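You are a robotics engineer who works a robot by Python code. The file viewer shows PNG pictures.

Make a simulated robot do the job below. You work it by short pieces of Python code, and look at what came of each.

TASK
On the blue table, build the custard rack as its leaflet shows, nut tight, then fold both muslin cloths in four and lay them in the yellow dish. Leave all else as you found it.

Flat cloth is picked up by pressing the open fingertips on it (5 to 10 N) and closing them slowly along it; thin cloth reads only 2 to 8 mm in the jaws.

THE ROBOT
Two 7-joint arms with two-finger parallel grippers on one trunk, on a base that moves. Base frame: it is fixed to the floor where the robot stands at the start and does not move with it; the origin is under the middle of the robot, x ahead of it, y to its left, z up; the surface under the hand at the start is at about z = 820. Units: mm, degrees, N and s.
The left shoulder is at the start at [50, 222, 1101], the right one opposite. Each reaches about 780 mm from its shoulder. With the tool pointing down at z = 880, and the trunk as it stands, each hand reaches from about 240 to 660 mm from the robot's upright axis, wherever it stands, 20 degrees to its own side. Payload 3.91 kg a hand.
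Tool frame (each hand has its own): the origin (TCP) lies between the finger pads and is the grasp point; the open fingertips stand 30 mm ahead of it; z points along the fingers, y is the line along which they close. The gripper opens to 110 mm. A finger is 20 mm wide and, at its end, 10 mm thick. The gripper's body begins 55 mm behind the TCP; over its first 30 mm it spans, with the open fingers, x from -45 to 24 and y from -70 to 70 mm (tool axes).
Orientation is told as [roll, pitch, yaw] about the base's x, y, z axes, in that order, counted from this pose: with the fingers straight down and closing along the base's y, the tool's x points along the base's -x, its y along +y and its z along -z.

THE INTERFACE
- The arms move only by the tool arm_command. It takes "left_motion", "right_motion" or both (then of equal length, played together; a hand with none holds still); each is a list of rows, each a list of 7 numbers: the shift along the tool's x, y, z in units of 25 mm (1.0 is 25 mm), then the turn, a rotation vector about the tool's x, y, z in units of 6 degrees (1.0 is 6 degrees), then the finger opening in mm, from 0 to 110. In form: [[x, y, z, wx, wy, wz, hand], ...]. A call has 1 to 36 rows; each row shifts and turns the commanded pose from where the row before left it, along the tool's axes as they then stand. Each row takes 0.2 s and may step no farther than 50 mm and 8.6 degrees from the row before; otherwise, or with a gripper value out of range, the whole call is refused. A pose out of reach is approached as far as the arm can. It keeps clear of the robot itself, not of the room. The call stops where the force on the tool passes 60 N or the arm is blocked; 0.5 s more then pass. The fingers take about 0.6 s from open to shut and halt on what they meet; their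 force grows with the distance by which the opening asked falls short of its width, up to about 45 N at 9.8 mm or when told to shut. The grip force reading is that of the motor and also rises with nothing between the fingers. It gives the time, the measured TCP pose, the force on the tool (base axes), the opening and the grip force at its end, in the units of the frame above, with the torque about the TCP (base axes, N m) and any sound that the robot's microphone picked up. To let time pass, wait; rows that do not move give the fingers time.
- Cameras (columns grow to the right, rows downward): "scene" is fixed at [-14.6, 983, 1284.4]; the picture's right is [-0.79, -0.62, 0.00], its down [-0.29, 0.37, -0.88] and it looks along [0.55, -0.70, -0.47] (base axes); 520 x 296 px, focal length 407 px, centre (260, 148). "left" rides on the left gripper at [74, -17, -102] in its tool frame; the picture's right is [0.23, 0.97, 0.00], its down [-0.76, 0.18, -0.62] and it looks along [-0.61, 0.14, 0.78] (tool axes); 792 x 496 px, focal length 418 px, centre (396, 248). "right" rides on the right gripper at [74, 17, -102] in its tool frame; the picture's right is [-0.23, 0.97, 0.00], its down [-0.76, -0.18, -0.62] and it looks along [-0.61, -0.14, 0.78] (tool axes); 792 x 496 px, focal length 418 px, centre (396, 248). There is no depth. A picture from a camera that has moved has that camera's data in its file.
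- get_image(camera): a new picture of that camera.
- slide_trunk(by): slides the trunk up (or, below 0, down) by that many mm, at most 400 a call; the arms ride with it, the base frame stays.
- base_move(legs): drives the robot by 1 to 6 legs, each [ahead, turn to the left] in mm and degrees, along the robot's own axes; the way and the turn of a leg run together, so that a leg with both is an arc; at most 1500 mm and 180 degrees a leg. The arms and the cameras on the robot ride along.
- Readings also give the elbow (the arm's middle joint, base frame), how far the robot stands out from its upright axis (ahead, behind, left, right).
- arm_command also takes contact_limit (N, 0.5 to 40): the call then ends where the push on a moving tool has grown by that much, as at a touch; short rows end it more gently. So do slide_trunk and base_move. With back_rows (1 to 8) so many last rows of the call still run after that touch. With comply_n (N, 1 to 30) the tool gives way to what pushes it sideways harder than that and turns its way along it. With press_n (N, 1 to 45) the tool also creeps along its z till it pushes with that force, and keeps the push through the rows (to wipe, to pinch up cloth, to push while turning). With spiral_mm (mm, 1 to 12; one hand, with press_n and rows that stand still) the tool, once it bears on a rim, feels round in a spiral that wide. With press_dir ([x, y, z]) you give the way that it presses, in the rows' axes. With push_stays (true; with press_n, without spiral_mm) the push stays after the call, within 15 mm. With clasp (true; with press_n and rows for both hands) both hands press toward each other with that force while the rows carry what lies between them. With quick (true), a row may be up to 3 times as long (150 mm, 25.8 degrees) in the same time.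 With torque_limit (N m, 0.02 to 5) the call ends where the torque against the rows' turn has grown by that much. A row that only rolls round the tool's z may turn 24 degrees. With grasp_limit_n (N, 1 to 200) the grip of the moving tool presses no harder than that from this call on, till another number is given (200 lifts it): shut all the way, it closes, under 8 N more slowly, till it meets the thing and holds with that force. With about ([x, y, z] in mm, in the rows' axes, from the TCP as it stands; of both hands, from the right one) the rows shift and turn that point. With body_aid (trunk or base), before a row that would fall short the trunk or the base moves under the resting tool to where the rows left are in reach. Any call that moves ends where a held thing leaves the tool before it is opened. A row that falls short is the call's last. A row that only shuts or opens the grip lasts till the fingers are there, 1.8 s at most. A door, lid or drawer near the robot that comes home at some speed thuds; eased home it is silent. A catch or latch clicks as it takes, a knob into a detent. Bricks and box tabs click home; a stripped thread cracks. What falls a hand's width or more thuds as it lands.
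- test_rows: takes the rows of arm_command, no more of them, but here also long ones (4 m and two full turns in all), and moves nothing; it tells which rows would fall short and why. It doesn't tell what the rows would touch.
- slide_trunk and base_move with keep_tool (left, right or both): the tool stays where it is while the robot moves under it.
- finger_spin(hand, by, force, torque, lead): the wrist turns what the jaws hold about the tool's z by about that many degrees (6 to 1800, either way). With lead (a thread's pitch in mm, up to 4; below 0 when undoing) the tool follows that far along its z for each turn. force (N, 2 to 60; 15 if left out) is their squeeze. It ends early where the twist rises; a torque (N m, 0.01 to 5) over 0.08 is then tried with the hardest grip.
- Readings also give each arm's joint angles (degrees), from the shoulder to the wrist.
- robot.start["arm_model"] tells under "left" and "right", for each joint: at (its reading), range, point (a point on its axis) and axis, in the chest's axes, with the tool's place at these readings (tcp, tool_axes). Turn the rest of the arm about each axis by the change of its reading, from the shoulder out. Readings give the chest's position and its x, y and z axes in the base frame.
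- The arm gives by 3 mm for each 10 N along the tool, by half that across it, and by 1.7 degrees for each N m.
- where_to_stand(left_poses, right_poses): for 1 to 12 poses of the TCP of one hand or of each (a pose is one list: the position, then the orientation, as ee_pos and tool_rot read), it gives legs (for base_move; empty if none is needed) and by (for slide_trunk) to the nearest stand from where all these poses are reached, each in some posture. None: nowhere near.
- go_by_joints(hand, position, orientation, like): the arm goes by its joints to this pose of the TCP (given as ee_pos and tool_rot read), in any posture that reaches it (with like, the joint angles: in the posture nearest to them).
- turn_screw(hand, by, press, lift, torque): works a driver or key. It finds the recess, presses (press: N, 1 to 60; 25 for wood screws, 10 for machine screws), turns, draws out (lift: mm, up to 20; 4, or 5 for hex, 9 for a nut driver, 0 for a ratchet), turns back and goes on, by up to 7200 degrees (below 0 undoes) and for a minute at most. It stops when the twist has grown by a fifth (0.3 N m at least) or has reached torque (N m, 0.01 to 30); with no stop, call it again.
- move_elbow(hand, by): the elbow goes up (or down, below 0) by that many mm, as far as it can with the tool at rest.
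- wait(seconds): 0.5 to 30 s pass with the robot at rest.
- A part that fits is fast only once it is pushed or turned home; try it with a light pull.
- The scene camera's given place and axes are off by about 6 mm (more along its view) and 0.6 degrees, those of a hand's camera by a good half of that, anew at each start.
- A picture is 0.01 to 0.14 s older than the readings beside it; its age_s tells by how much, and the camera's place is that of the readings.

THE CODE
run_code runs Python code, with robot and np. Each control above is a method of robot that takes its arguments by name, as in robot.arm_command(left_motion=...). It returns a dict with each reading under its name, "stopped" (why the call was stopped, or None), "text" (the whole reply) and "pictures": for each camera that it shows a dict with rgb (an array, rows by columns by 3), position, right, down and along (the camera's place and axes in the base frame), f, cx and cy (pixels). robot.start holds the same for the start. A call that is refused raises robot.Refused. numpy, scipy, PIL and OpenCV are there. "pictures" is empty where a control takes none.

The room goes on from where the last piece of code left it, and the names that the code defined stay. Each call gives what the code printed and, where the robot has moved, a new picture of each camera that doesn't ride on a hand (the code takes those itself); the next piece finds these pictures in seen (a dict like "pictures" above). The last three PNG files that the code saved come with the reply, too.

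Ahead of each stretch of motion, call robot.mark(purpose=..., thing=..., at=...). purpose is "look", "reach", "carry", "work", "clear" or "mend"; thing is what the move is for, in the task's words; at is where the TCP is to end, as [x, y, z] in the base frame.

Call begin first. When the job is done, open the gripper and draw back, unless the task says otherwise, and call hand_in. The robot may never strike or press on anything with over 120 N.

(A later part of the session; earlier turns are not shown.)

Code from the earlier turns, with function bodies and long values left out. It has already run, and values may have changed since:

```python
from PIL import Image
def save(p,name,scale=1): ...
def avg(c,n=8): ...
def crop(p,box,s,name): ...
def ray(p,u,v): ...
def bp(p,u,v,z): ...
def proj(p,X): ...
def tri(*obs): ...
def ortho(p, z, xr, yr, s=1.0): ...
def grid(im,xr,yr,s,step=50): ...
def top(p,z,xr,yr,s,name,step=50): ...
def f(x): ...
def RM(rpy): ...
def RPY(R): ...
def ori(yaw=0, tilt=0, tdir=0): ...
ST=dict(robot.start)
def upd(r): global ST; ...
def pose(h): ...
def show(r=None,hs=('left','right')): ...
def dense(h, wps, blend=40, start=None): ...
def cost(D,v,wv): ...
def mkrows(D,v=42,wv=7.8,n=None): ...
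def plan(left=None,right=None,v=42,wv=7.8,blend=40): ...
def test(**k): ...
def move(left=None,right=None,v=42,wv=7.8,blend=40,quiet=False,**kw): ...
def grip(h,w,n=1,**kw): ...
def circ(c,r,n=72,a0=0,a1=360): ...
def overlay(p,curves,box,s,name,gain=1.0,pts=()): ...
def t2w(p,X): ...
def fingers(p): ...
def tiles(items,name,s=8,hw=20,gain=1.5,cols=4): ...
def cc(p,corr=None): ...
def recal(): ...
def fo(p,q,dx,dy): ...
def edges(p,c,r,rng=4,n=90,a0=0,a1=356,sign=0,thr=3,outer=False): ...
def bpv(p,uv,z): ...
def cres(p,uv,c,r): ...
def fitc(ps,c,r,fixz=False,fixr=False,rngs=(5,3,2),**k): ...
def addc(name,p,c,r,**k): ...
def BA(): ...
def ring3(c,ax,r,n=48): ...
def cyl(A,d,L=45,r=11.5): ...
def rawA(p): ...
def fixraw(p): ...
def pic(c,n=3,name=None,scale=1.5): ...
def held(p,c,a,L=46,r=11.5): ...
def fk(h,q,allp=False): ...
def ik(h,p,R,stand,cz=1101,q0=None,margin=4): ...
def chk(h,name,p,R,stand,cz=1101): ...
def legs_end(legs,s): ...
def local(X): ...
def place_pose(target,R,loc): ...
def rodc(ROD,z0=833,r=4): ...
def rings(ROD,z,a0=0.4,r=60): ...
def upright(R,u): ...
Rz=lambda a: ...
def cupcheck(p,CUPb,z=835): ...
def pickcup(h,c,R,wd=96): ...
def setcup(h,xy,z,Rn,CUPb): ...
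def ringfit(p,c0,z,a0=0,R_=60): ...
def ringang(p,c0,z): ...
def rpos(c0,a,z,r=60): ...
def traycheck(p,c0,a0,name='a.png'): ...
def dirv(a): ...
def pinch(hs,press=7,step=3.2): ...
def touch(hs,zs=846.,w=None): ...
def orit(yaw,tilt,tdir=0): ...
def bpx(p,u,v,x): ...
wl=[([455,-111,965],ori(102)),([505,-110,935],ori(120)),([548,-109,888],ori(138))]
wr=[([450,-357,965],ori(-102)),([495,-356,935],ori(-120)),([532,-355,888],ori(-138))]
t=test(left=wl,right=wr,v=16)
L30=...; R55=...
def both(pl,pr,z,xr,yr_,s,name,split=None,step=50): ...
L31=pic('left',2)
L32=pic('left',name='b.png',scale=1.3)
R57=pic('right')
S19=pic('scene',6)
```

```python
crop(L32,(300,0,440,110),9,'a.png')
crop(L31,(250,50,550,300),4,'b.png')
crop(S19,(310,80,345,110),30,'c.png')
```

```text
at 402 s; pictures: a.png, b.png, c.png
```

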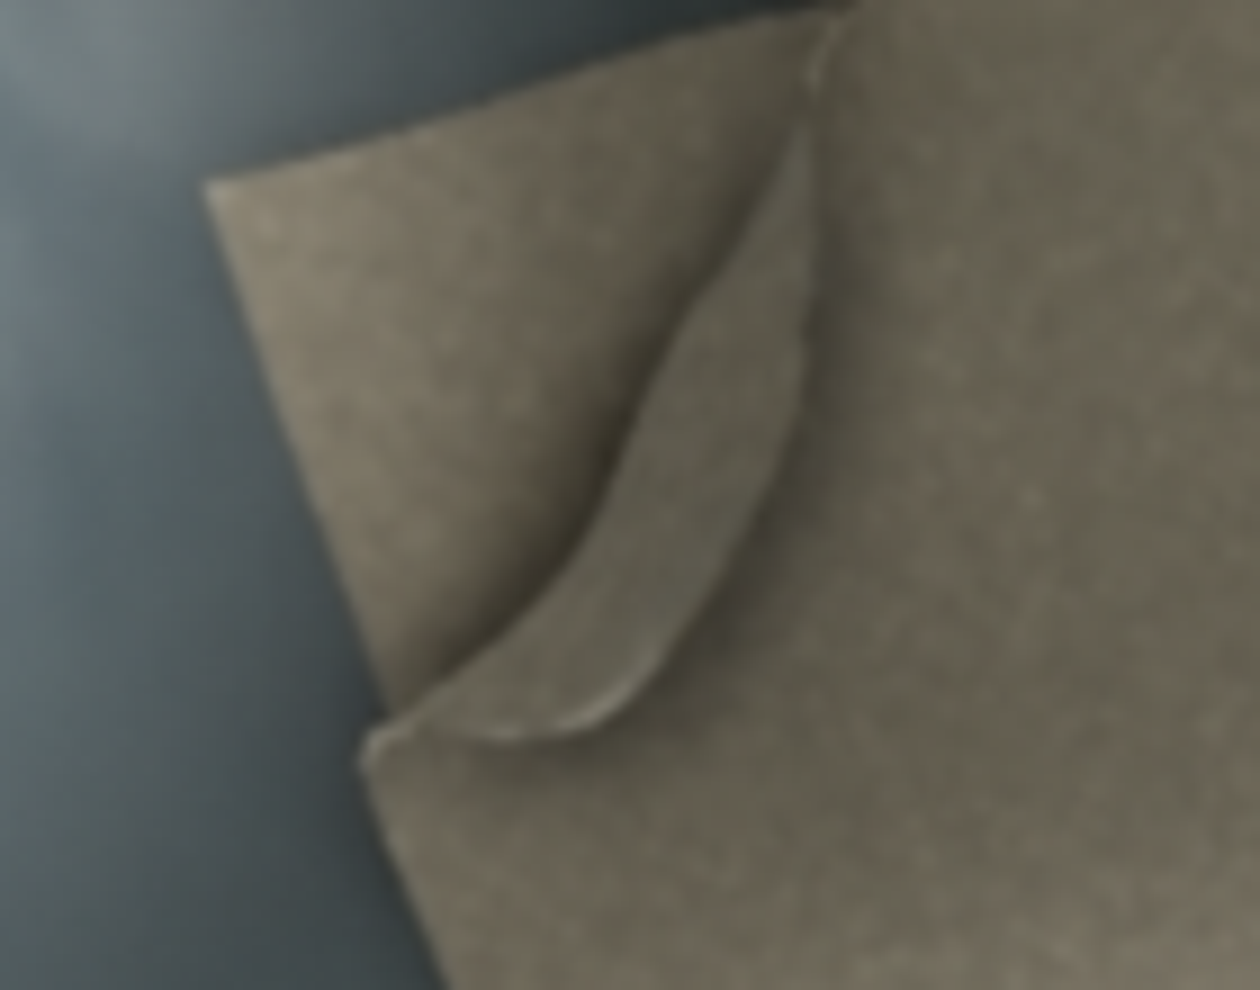

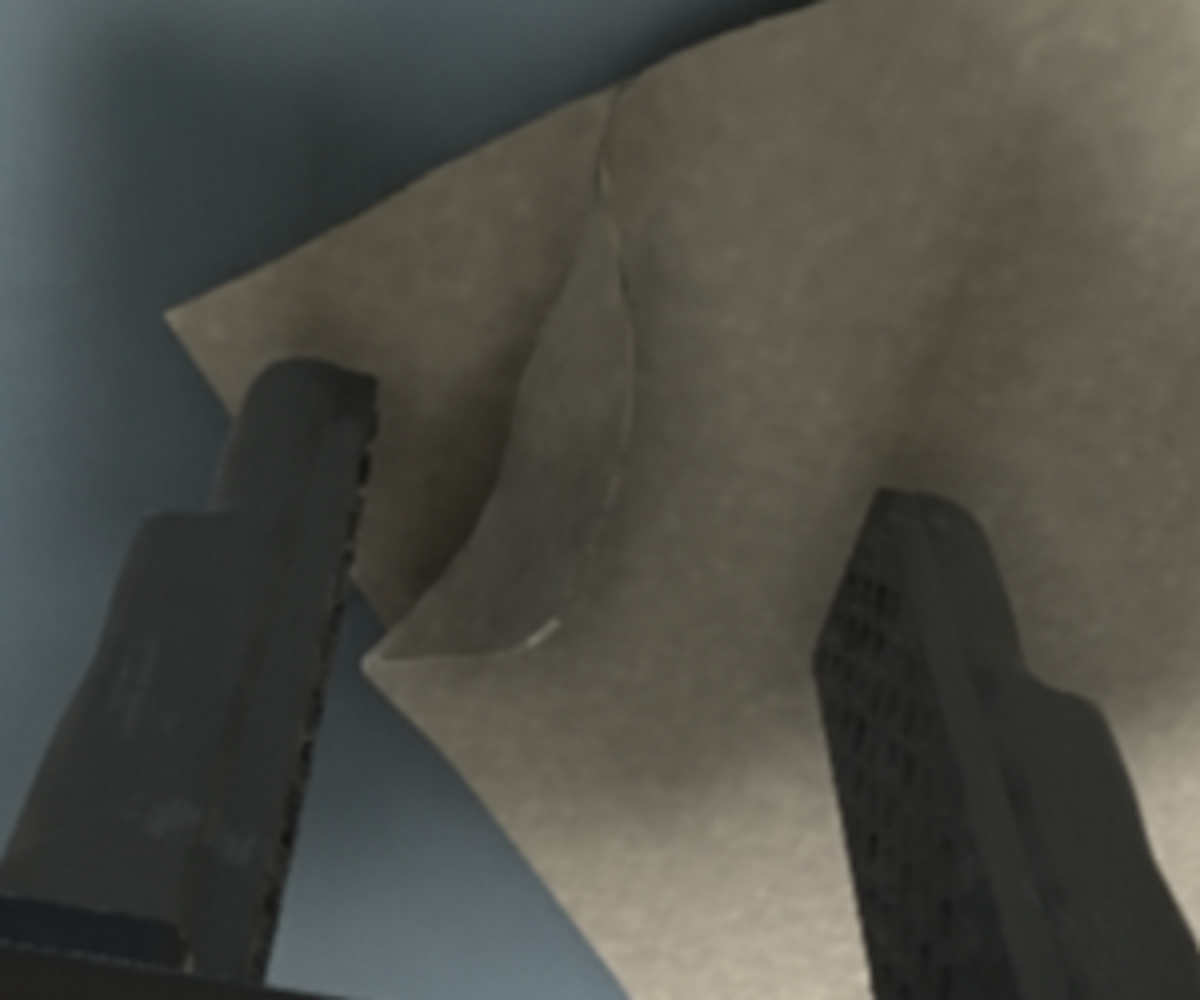

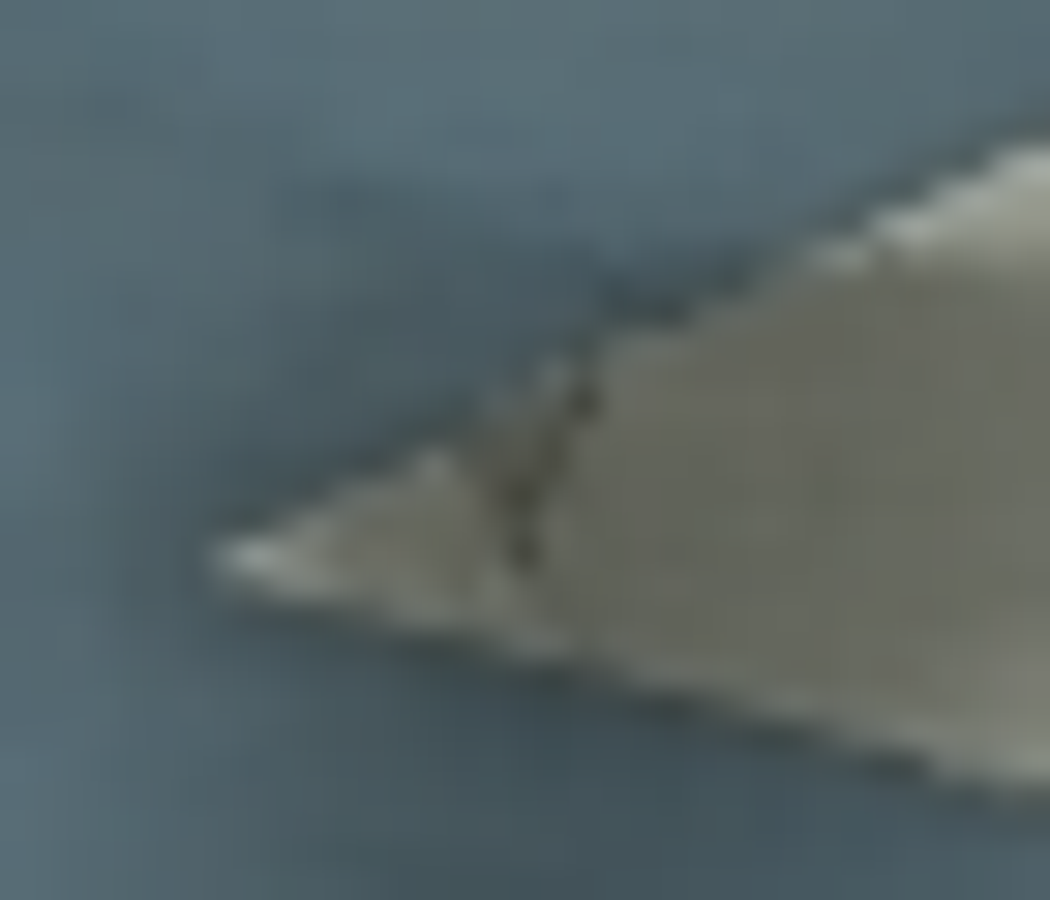

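```python
robot.mark(purpose='mend',thing='white muslin cloth',at=[582.,-96.,858.])
move(left=[([545,-133,890],ori(135),0),([545,-133,855.5],ori(135),0)],v=22,blend=10)
L33=pic('left',name='a.png',scale=1.3)
move(left=[([568,-110,855.5],ori(135)),([582,-96,858],ori(135))],v=5,contact_limit=6)
L34=pic('left',name='b.png',scale=1.3)
```

```text
t 403.9 stopped None base [130.6, -130.2, -10.2] chest [129.4, -131.5, 1103.2]
  left [545.2, -133.0, 854.5] [0.0, -0.2, 135.4] F [-0.9, 2.1, -1.1] T [-0.21, -0.13, 0.04] w 0.0 g 34.6 q [109.9, 19.6, -125.7, 103.5, -75.9, 59.0, 39.7] el [502.0, 112.0, 1190.0]
  > left joints allow a turn about the tool's z of: [210.0, -140.0]
t 406.7 stopped None base [130.6, -130.2, -10.2] chest [129.4, -131.5, 1103.2]
  left [582.8, -95.9, 858.6] [0.0, -0.2, 135.0] F [-1.9, 2.7, -1.8] T [-0.28, -0.23, 0.2] w 0.0 g 35.1 q [109.6, 25.8, -126.4, 99.8, -75.1, 61.0, 29.7] el [498.0, 144.0, 1184.0]
  > left joints allow a turn about the tool's z of: [200.0, -150.0]
at 407 s; pictures: scene, a.png, b.png
```

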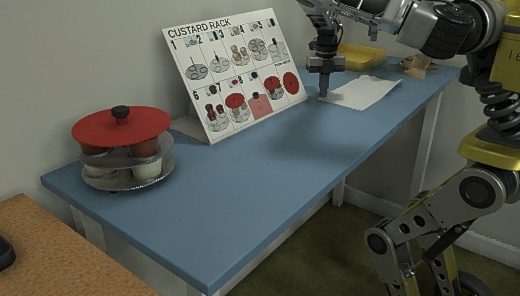

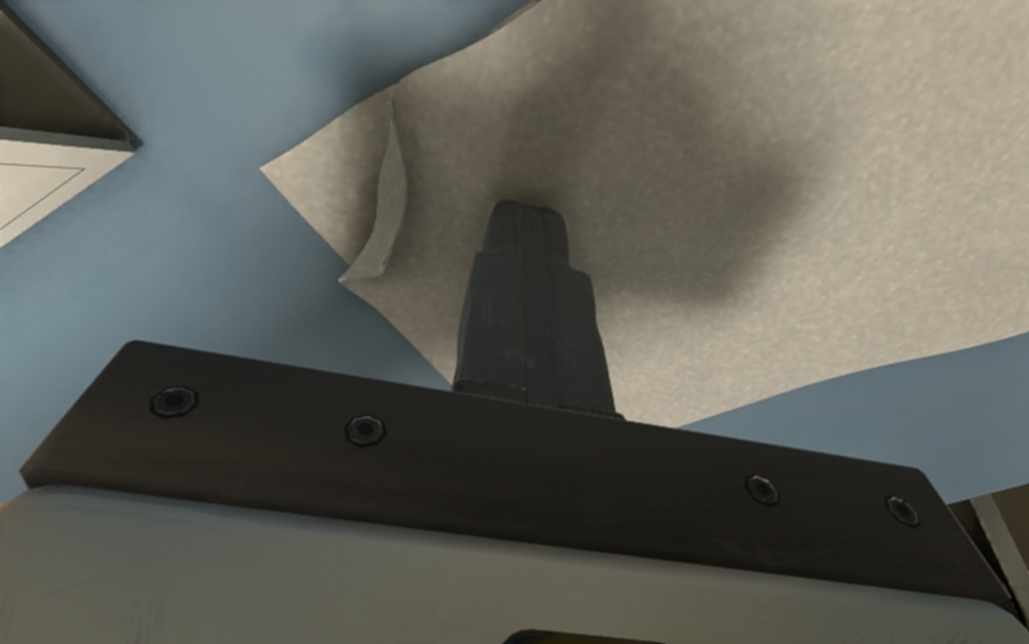

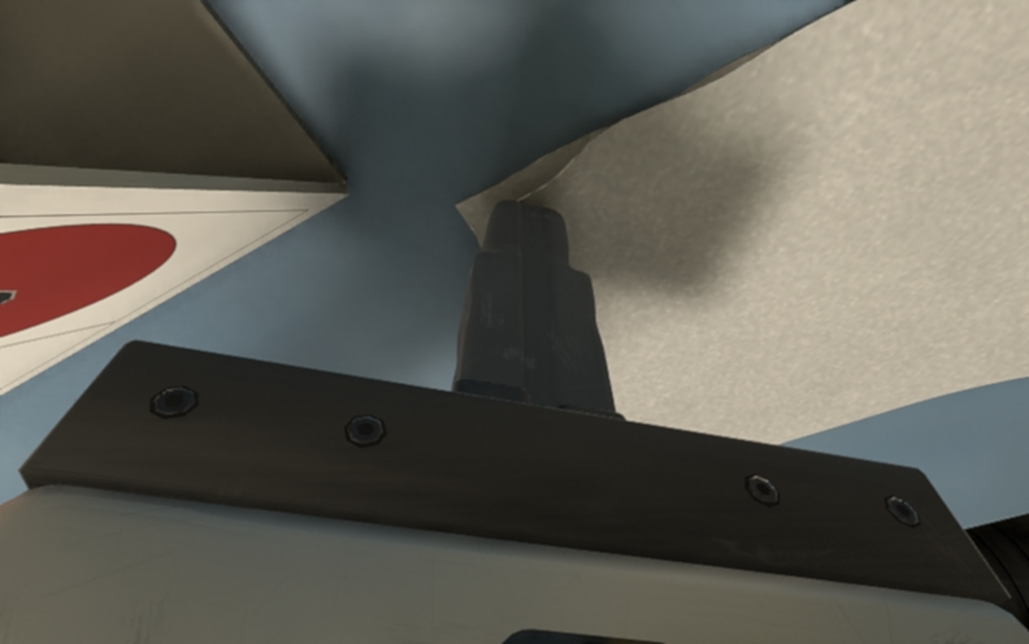

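```python
robot.mark(purpose='reach',thing='white muslin cloth',at=[512.,-236.,853.])
wl=[([584,-94,900],ori(135)),([545,-25,985],ori(160),80)]
wr=[([520,-240,975],ori(-182),84)]
t=test(left=wl,right=wr)
if 'every row' in t['text']:
    move(left=wl,right=wr,v=24)
    L35=pic('left',name='b.png',scale=1.3); R58=pic('right',name='c.png',scale=1.3)
    top(L35,823,(400,640),(-260,-20),4,'a.png',25)
```

```text
6 rows: every row is in reach
t 408.7 stopped None base [130.6, -130.2, -10.2] chest [129.5, -131.6, 1103.2]
  left [544.8, -24.3, 984.7] [0.3, 0.0, 160.0] F [-2.0, -0.6, 1.3] T [0.19, -0.24, 0.14] w 80.2 g 0.1 q [131.2, 42.6, -125.8, 114.8, -64.8, 73.8, 49.5] el [431.0, 232.0, 1246.0]
  right [519.2, -240.1, 974.7] [0.0, -0.2, 178.0] F [0.1, -0.1, -0.9] T [0.08, 0.02, 0.05] w 84.2 g 0.1 q [125.5, 15.2, -120.5, 100.8, -57.2, 67.7, 61.1] el [367.0, -463.0, 1265.0]
  > left joints allow a turn about the tool's z of: [220.0, -130.0]
  > right joints allow a turn about the tool's z of: [130.0, -240.0]
at 409 s; pictures: scene, b.png, c.png, a.png
```

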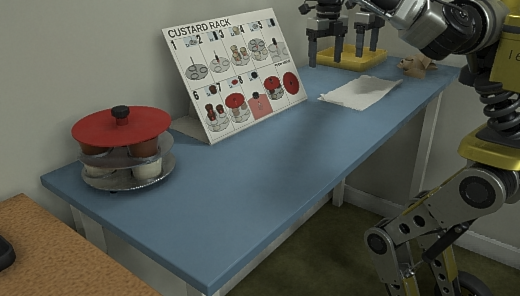

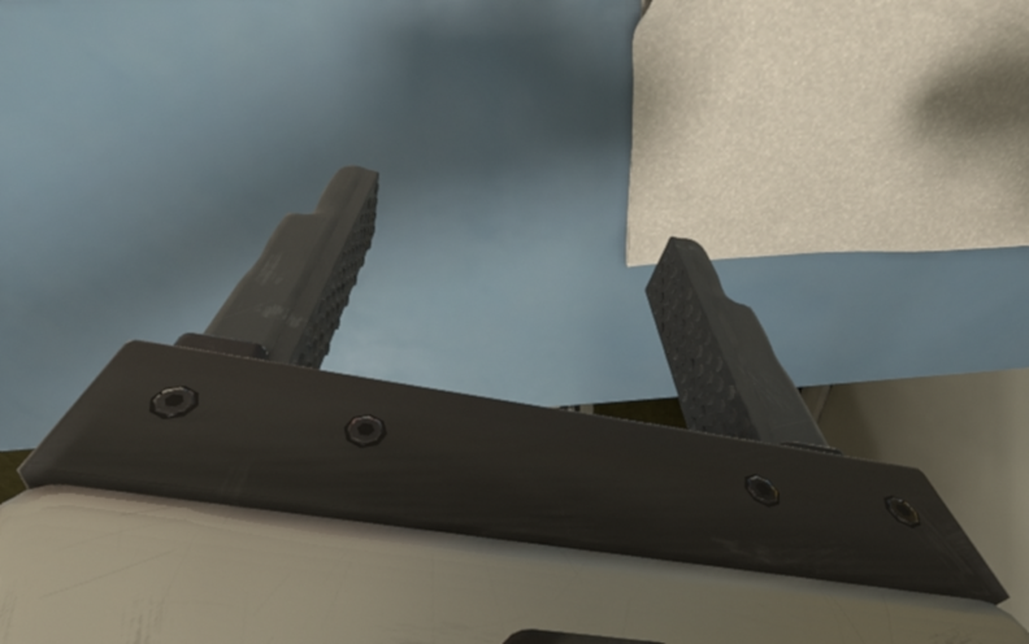

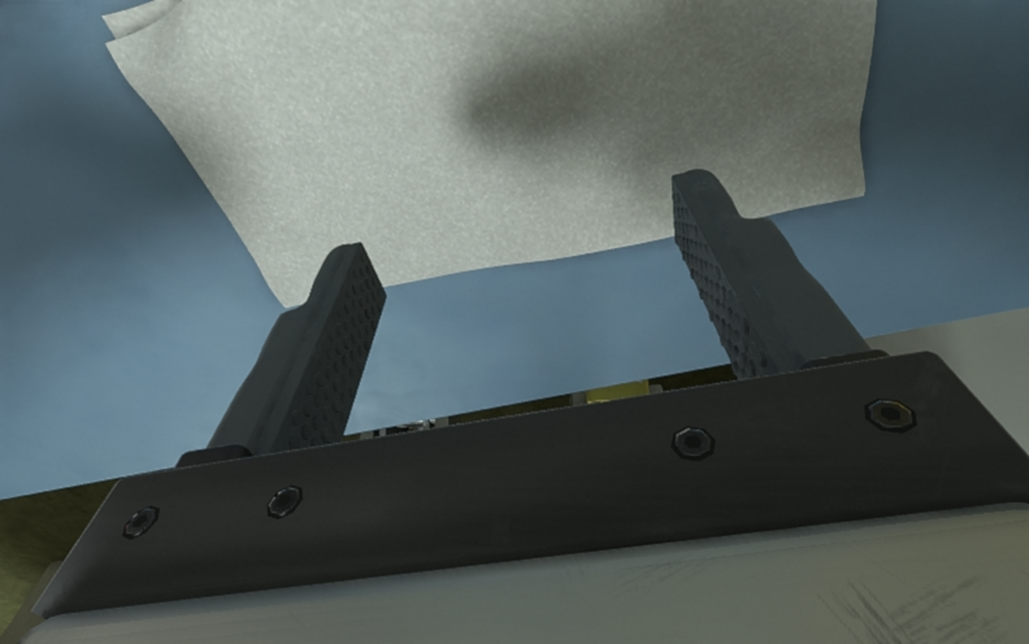

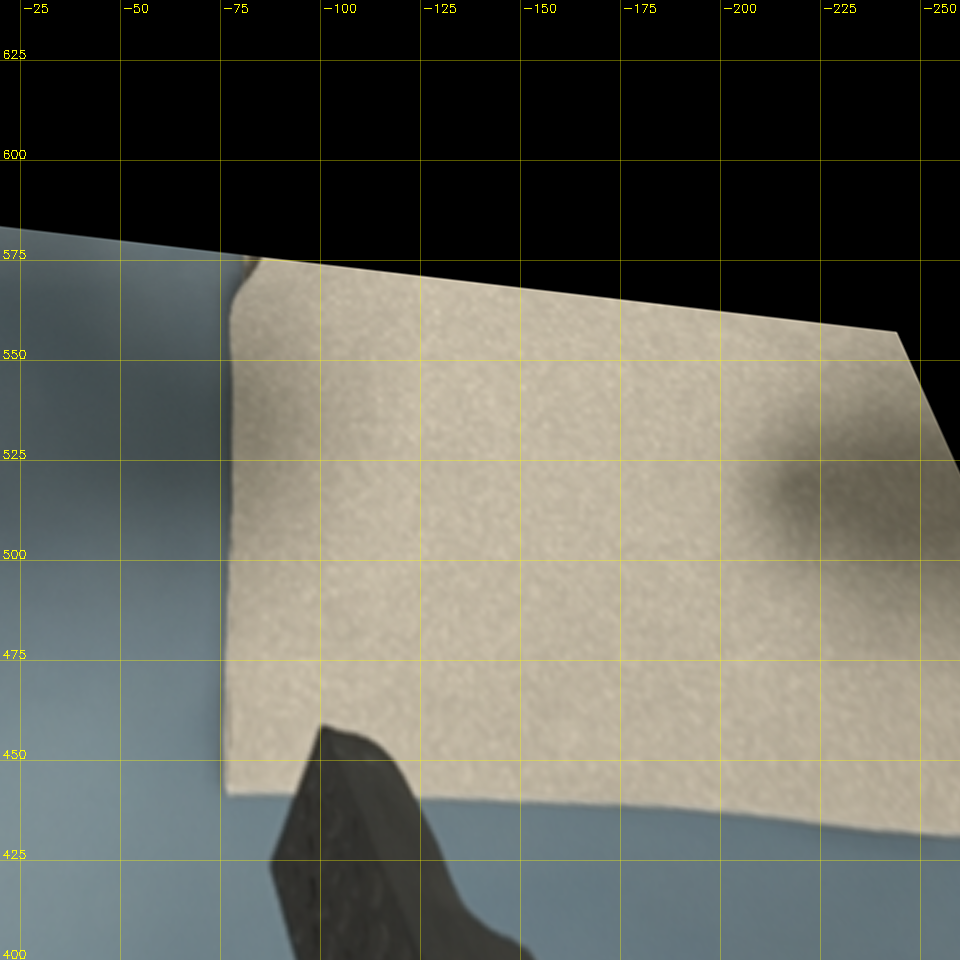

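```python
crop(R58,(60,0,180,80),10,'a.png')
S20=pic('scene',8); crop(S20,(310,70,410,115),14,'c.png')
top(R58,823,(400,640),(-430,-40),3.5,'b.png',25)
```

```text
at 409 s; pictures: a.png, c.png, b.png
```

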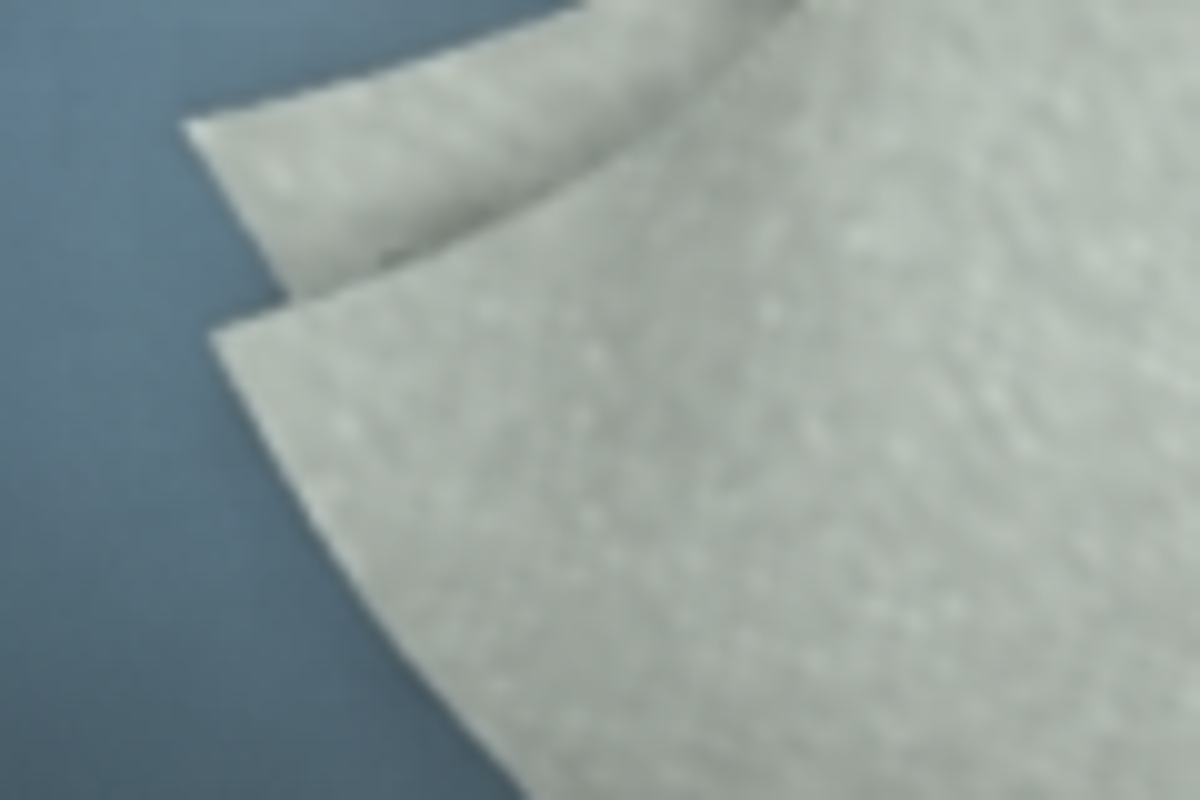

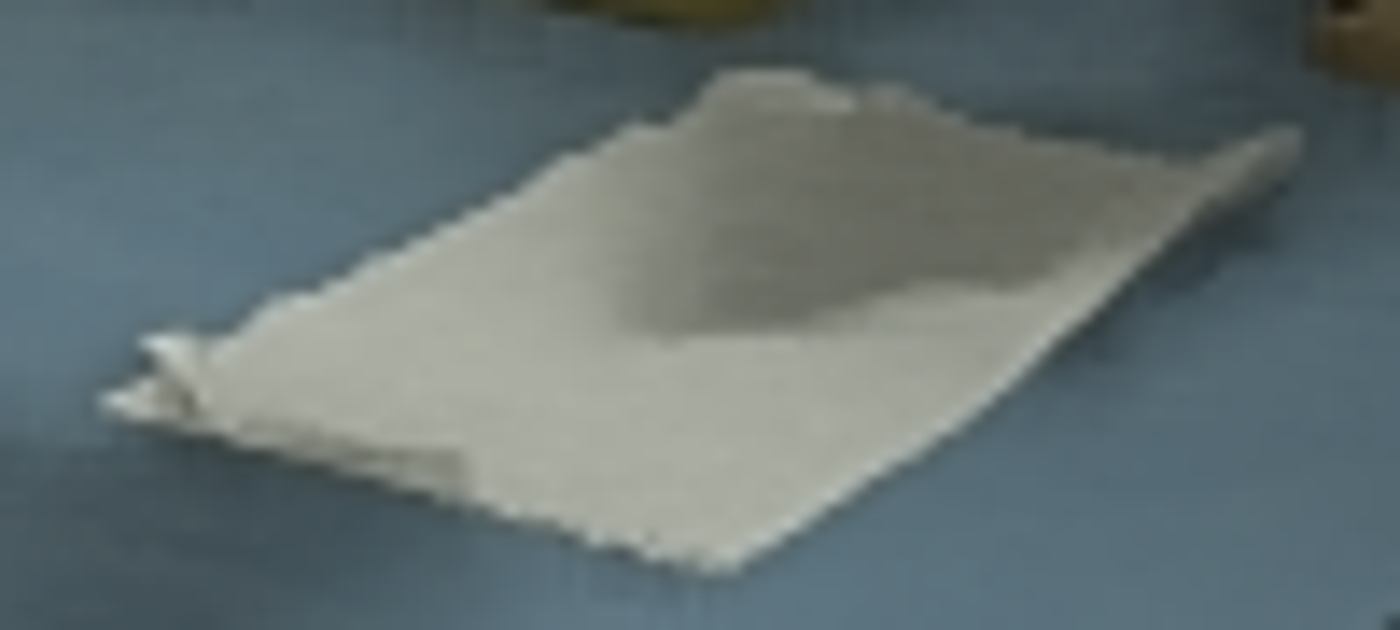

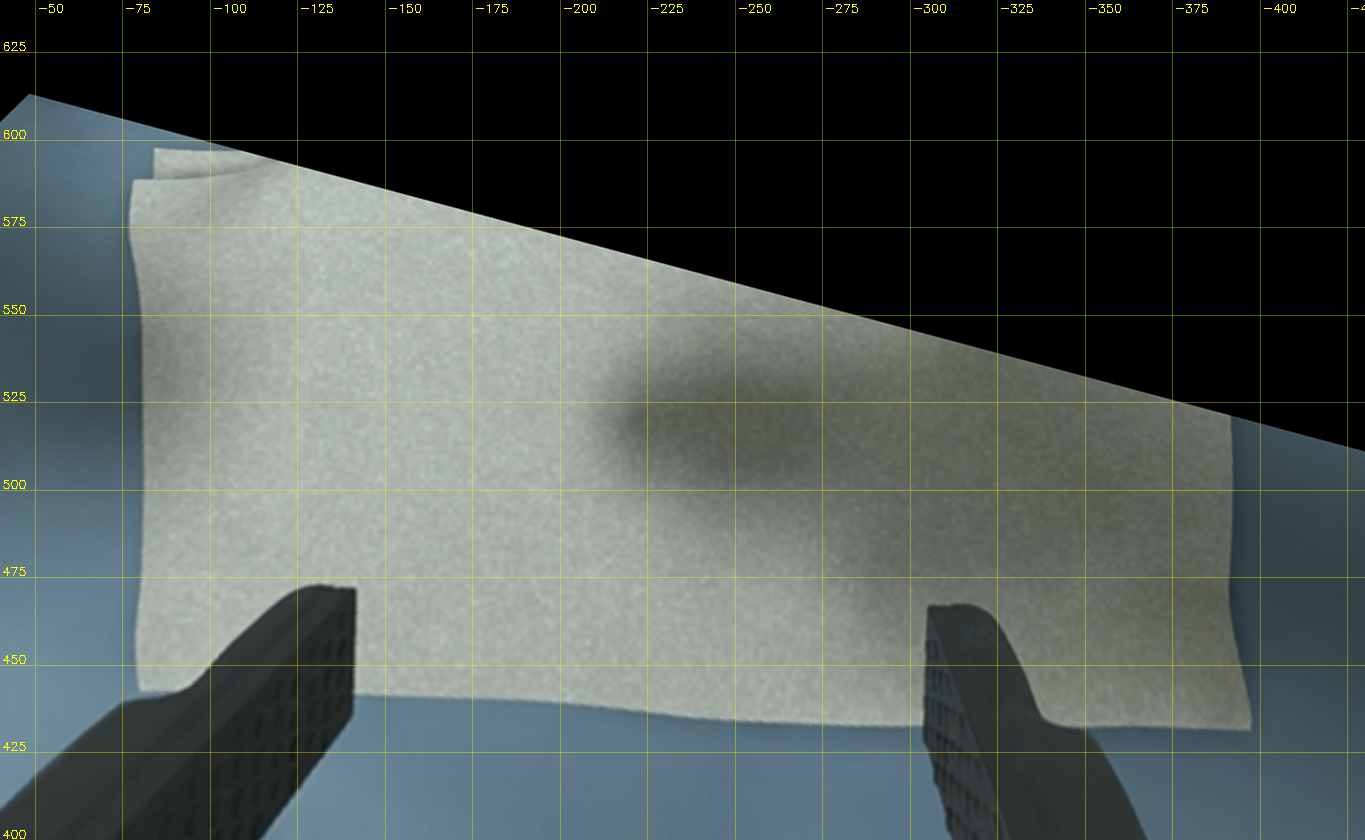

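```python
import inspect
ps=pic('scene',1,'s.png',2)
pl=pic('left',1,'l.png',1)
pr=pic('right',1,'r.png',1)
print(pose('left'),pose('right'))
```

```text
(array([544.8, -24.3, 984.7]), array([[ 0.9, -0.3, -0. ],
       [-0.3, -0.9, -0. ],
       [ 0. ,  0. , -1. ]])) (array([ 519.2, -240.1,  974.7]), array([[ 1., -0., -0.],
       [-0., -1.,  0.],
       [-0.,  0., -1.]]))
at 409 s; pictures: s.png, l.png, r.png
```

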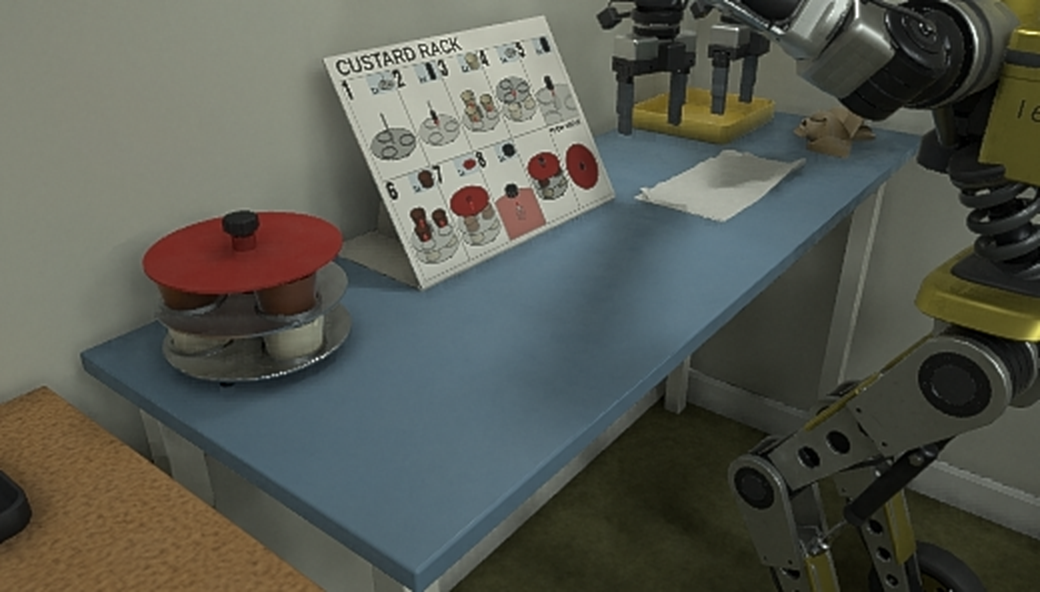

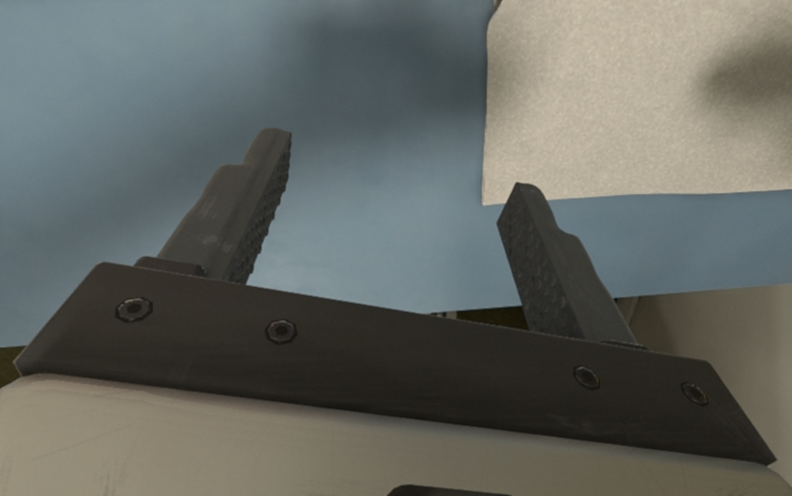

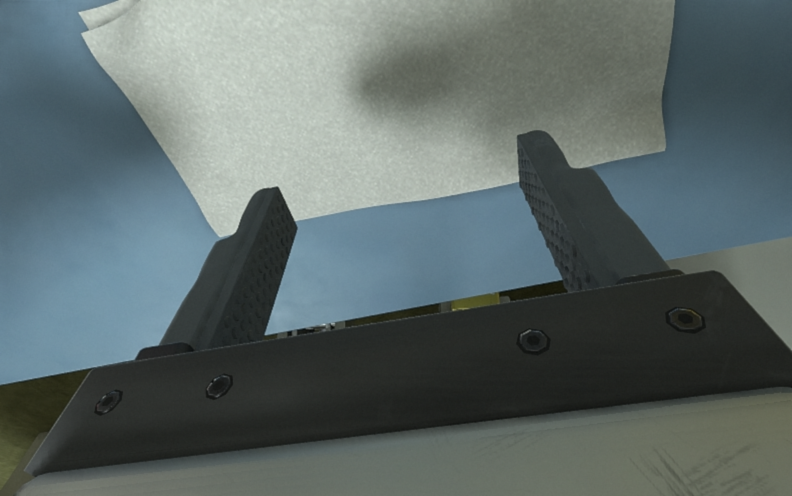

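```python
top(pr,823,(400,640),(-420,-40),2.5,'t.png',step=25)
for uv in [(80,13),(81,33),(220,238),(666,150),(675,0)]:
    print(uv,bp(pr,*uv,822))
print(ST.keys())
```

```text
(80, 13) [597.4 -84.  822. ]
(81, 33) [589.  -77.5 822. ]
(220, 238) [441.5 -79.  822. ]
(666, 150) [ 431.3 -398.4  822. ]
(675, 0) [ 521.2 -391.9  822. ]
dict_keys(['stopped', 'text', 'clock', 'left_ee_pos', 'left_tool_rot', 'left_contact_force', 'left_torque', 'left_width', 'left_grip_force', 'left_joint angles', 'left_elbow', 'right_ee_pos', 'right_tool_rot', 'right_contact_force', 'right_torque', 'right_width', 'right_grip_force', 'right_joint angles', 'right_elbow', "left joints allow a turn about the tool's z of", "right joints allow a turn about the tool's z of", 'trunk travel left (down, up)', 'robot x, y, heading', 'stands out', 'chest position', 'chest axes', 'pictures'])
at 409 s; pictures: t.png
```

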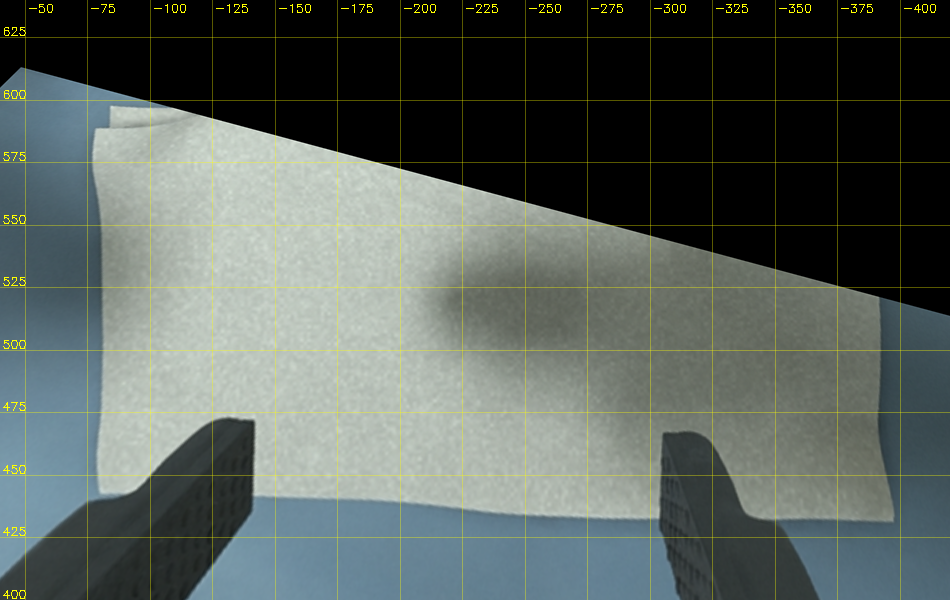

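```python
robot.mark(purpose='reach',thing='white muslin cloth',at=[516,-235.5,852])
touch({'right':((516,-235.5),ori(178.5))},zs=846,w=72)
robot.mark(purpose='work',thing='white muslin cloth',at=[516,-235.5,852])
pinch(['right'],press=7,step=3.6)
print(ST['right_width'],ST['right_grip_force'],pose('right'))
pr=pic('right',1,'r.png',1)
pl=pic('left',1,'l.png',1)
```

```text
t 412.6 stopped stopped in row 6 (right hand): the force on the tool changed by as much as was asked; the commanded pose now lies on the row's line, as far along as the tool got base [130.6, -130.2, -10.2] chest [129.4, -131.5, 1103.1]
  right [516.3, -235.5, 851.8] [-0.1, 0.2, 178.6] F [-0.8, 1.1, 1.1] T [-0.17, 0.13, 0.26] w 69.4 g 0.0 q [113.9, 9.3, -130.1, 101.5, -69.3, 52.4, 67.6] el [404.0, -441.0, 1211.0]
  > right joints allow a turn about the tool's z of: [120.0, -240.0]
  > stopped in row 6 (right hand): the force on the tool changed by as much as was asked; the commanded pose now lies on the row's line, as far along as the tool got
t 418.6 stopped None base [130.6, -130.2, -10.2] chest [128.9, -131.5, 1103.2]
  right [516.9, -235.4, 851.7] [-0.2, 0.1, 178.4] F [-2.0, 0.5, 8.2] T [-0.34, 0.22, 0.18] w 11.1 g 41.1 q [113.6, 9.4, -129.9, 101.2, -69.2, 52.6, 67.6] el [404.0, -442.0, 1210.0]
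  > right joints allow a turn about the tool's z of: [120.0, -240.0]
11.1 41.1 (array([ 516.9, -235.4,  851.7]), array([[ 1., -0.,  0.],
       [-0., -1.,  0.],
       [ 0., -0., -1.]]))
at 419 s; pictures: scene, r.png, l.png
```

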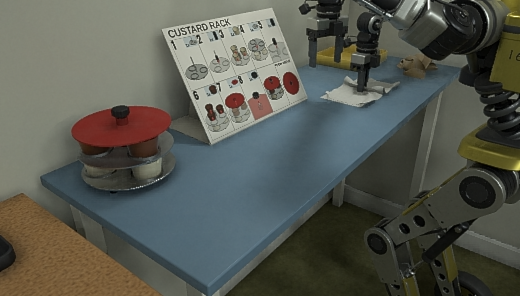

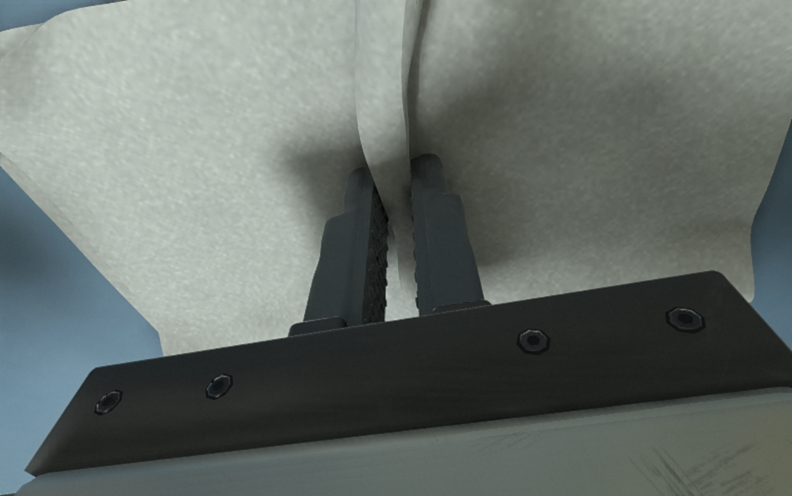

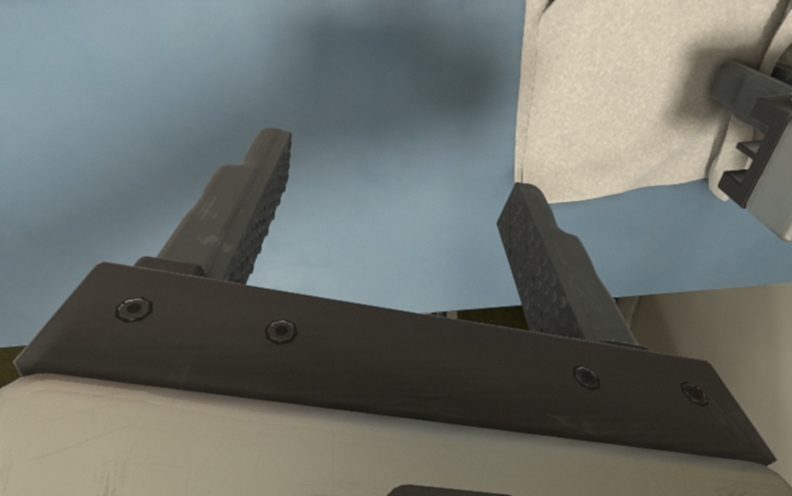

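```python
robot.mark(purpose='carry',thing='white muslin cloth',at=[530,-245,1030])
move(right=[((517,-235.5,940),ori(178.5),0),((530,-245,1030),ori(178.5),0)],v=14)
pr=pic('right',1,'r.png',1)
pl=pic('left',1,'l.png',1)
ps=pic('scene',3,None)
crop(ps,(290,10,440,130),6,'s.png')
```

```text
t 422.0 stopped None base [130.6, -130.2, -10.2] chest [129.4, -131.5, 1103.2]
  right [528.5, -244.8, 1026.8] [0.1, 0.0, 178.7] F [-0.5, 1.1, -0.9] T [-0.1, 0.09, -0.02] w 10.5 g 38.3 q [129.2, 16.2, -117.3, 95.9, -52.9, 75.0, 56.3] el [354.0, -466.0, 1280.0]
  > right joints allow a turn about the tool's z of: [140.0, -240.0]
at 423 s; pictures: scene, r.png, l.png, s.png
```

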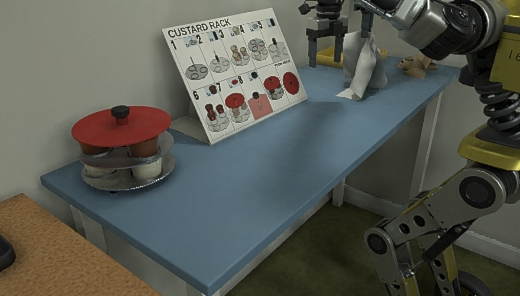

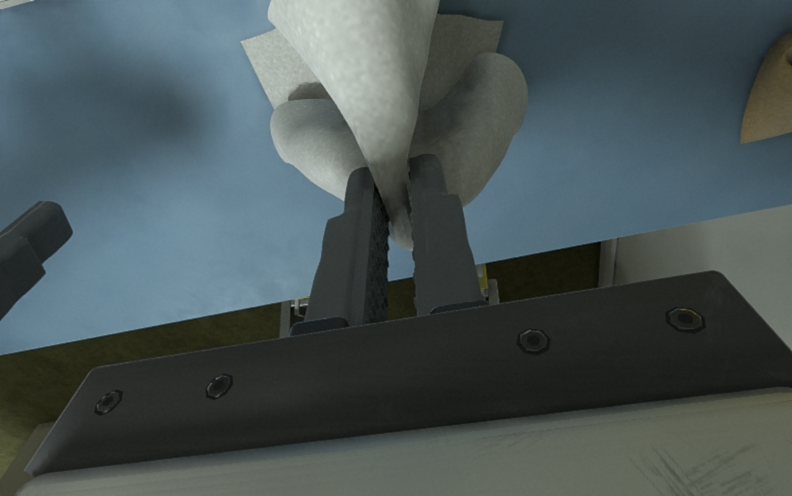

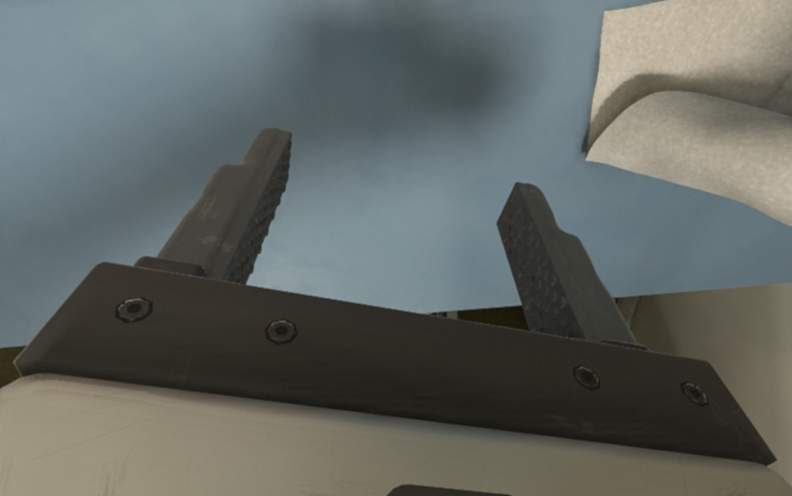

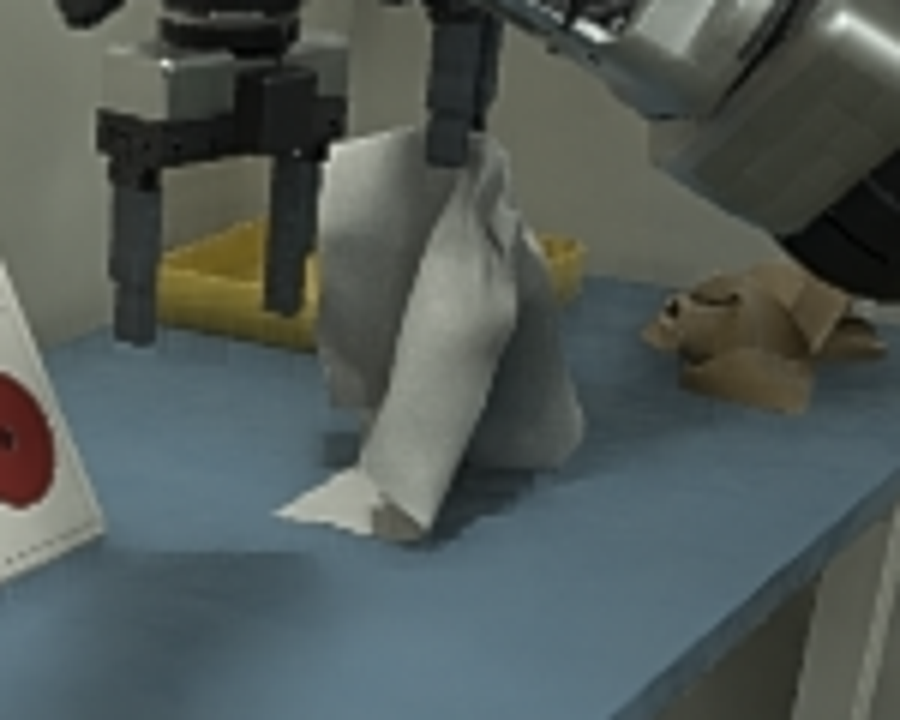

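```python
print('R corners',bp(pr,242,41,822),bp(pr,503,22,822))
print('L corner',bp(pl,605,12,822),bp(pl,586,152,822))
print('scene',bp(ps,290+275/6,10+513/6,822),bp(ps,290+420/6,10+540/6,822),bp(ps,290+570/6,10+462/6,822))
crop(pr,(200,0,580,280),3,'r.png')
crop(pl,(540,0,792,250),3,'l.png')
print(ST['right_width'],ST['right_grip_force'])
```

```text
R corners [ 564.8 -146.   822. ] [ 533.  -317.1  822. ]
L corner [ 563.  -143.1  822. ] [ 476.8 -146.6  822. ]
scene [ 559.9 -139.6  822. ] [ 480.6 -150.3  822. ] [ 467.8 -313.6  822. ]
10.5 38.3
at 423 s; pictures: r.png, l.png
```

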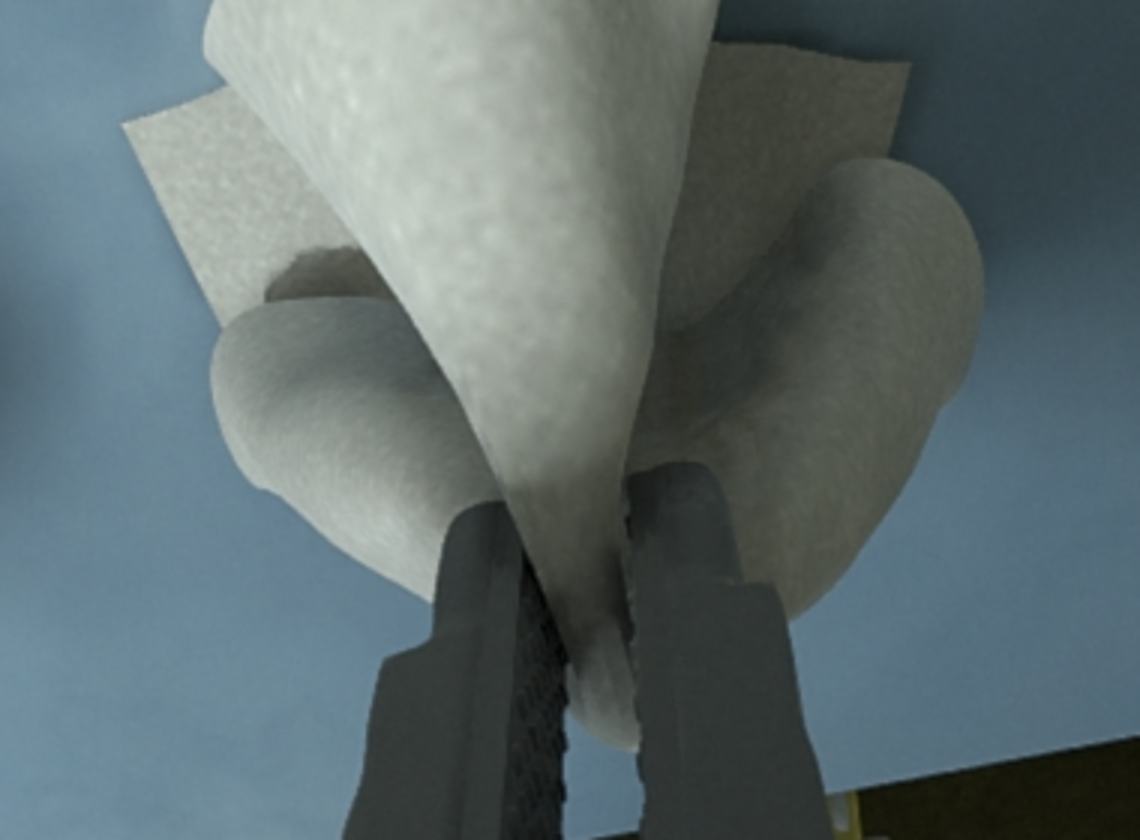

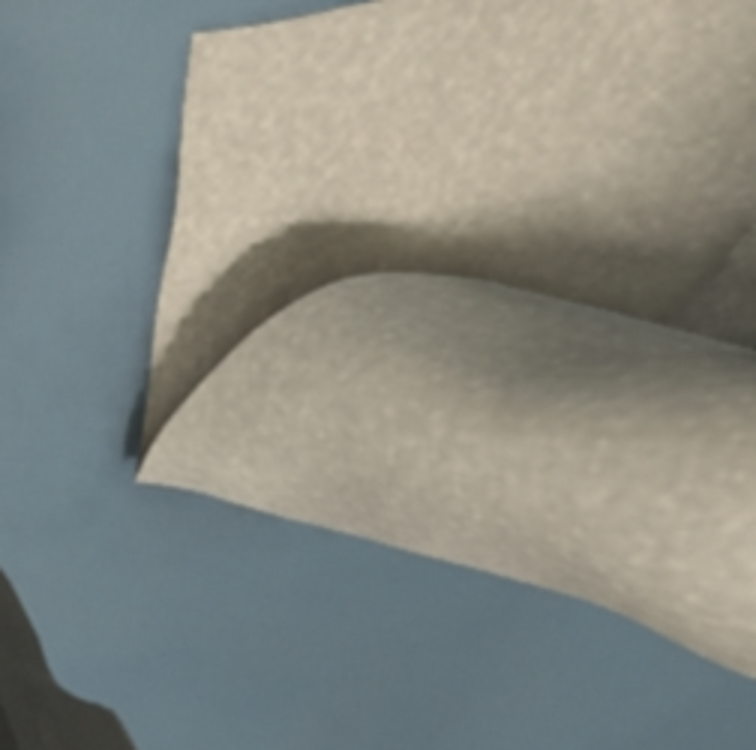

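```python
for i in range(3):
    upd(robot.wait(seconds=4))
    print(ST['clock'],ST['right_width'],ST['right_grip_force'])
pr=pic('right',3,None)
crop(pr,(320,100,480,270),6,'r.png')
```

```text
426.7 10.5 38.7
430.7 10.5 39.1
434.7 10.5 38.8
at 435 s; pictures: scene, r.png
```

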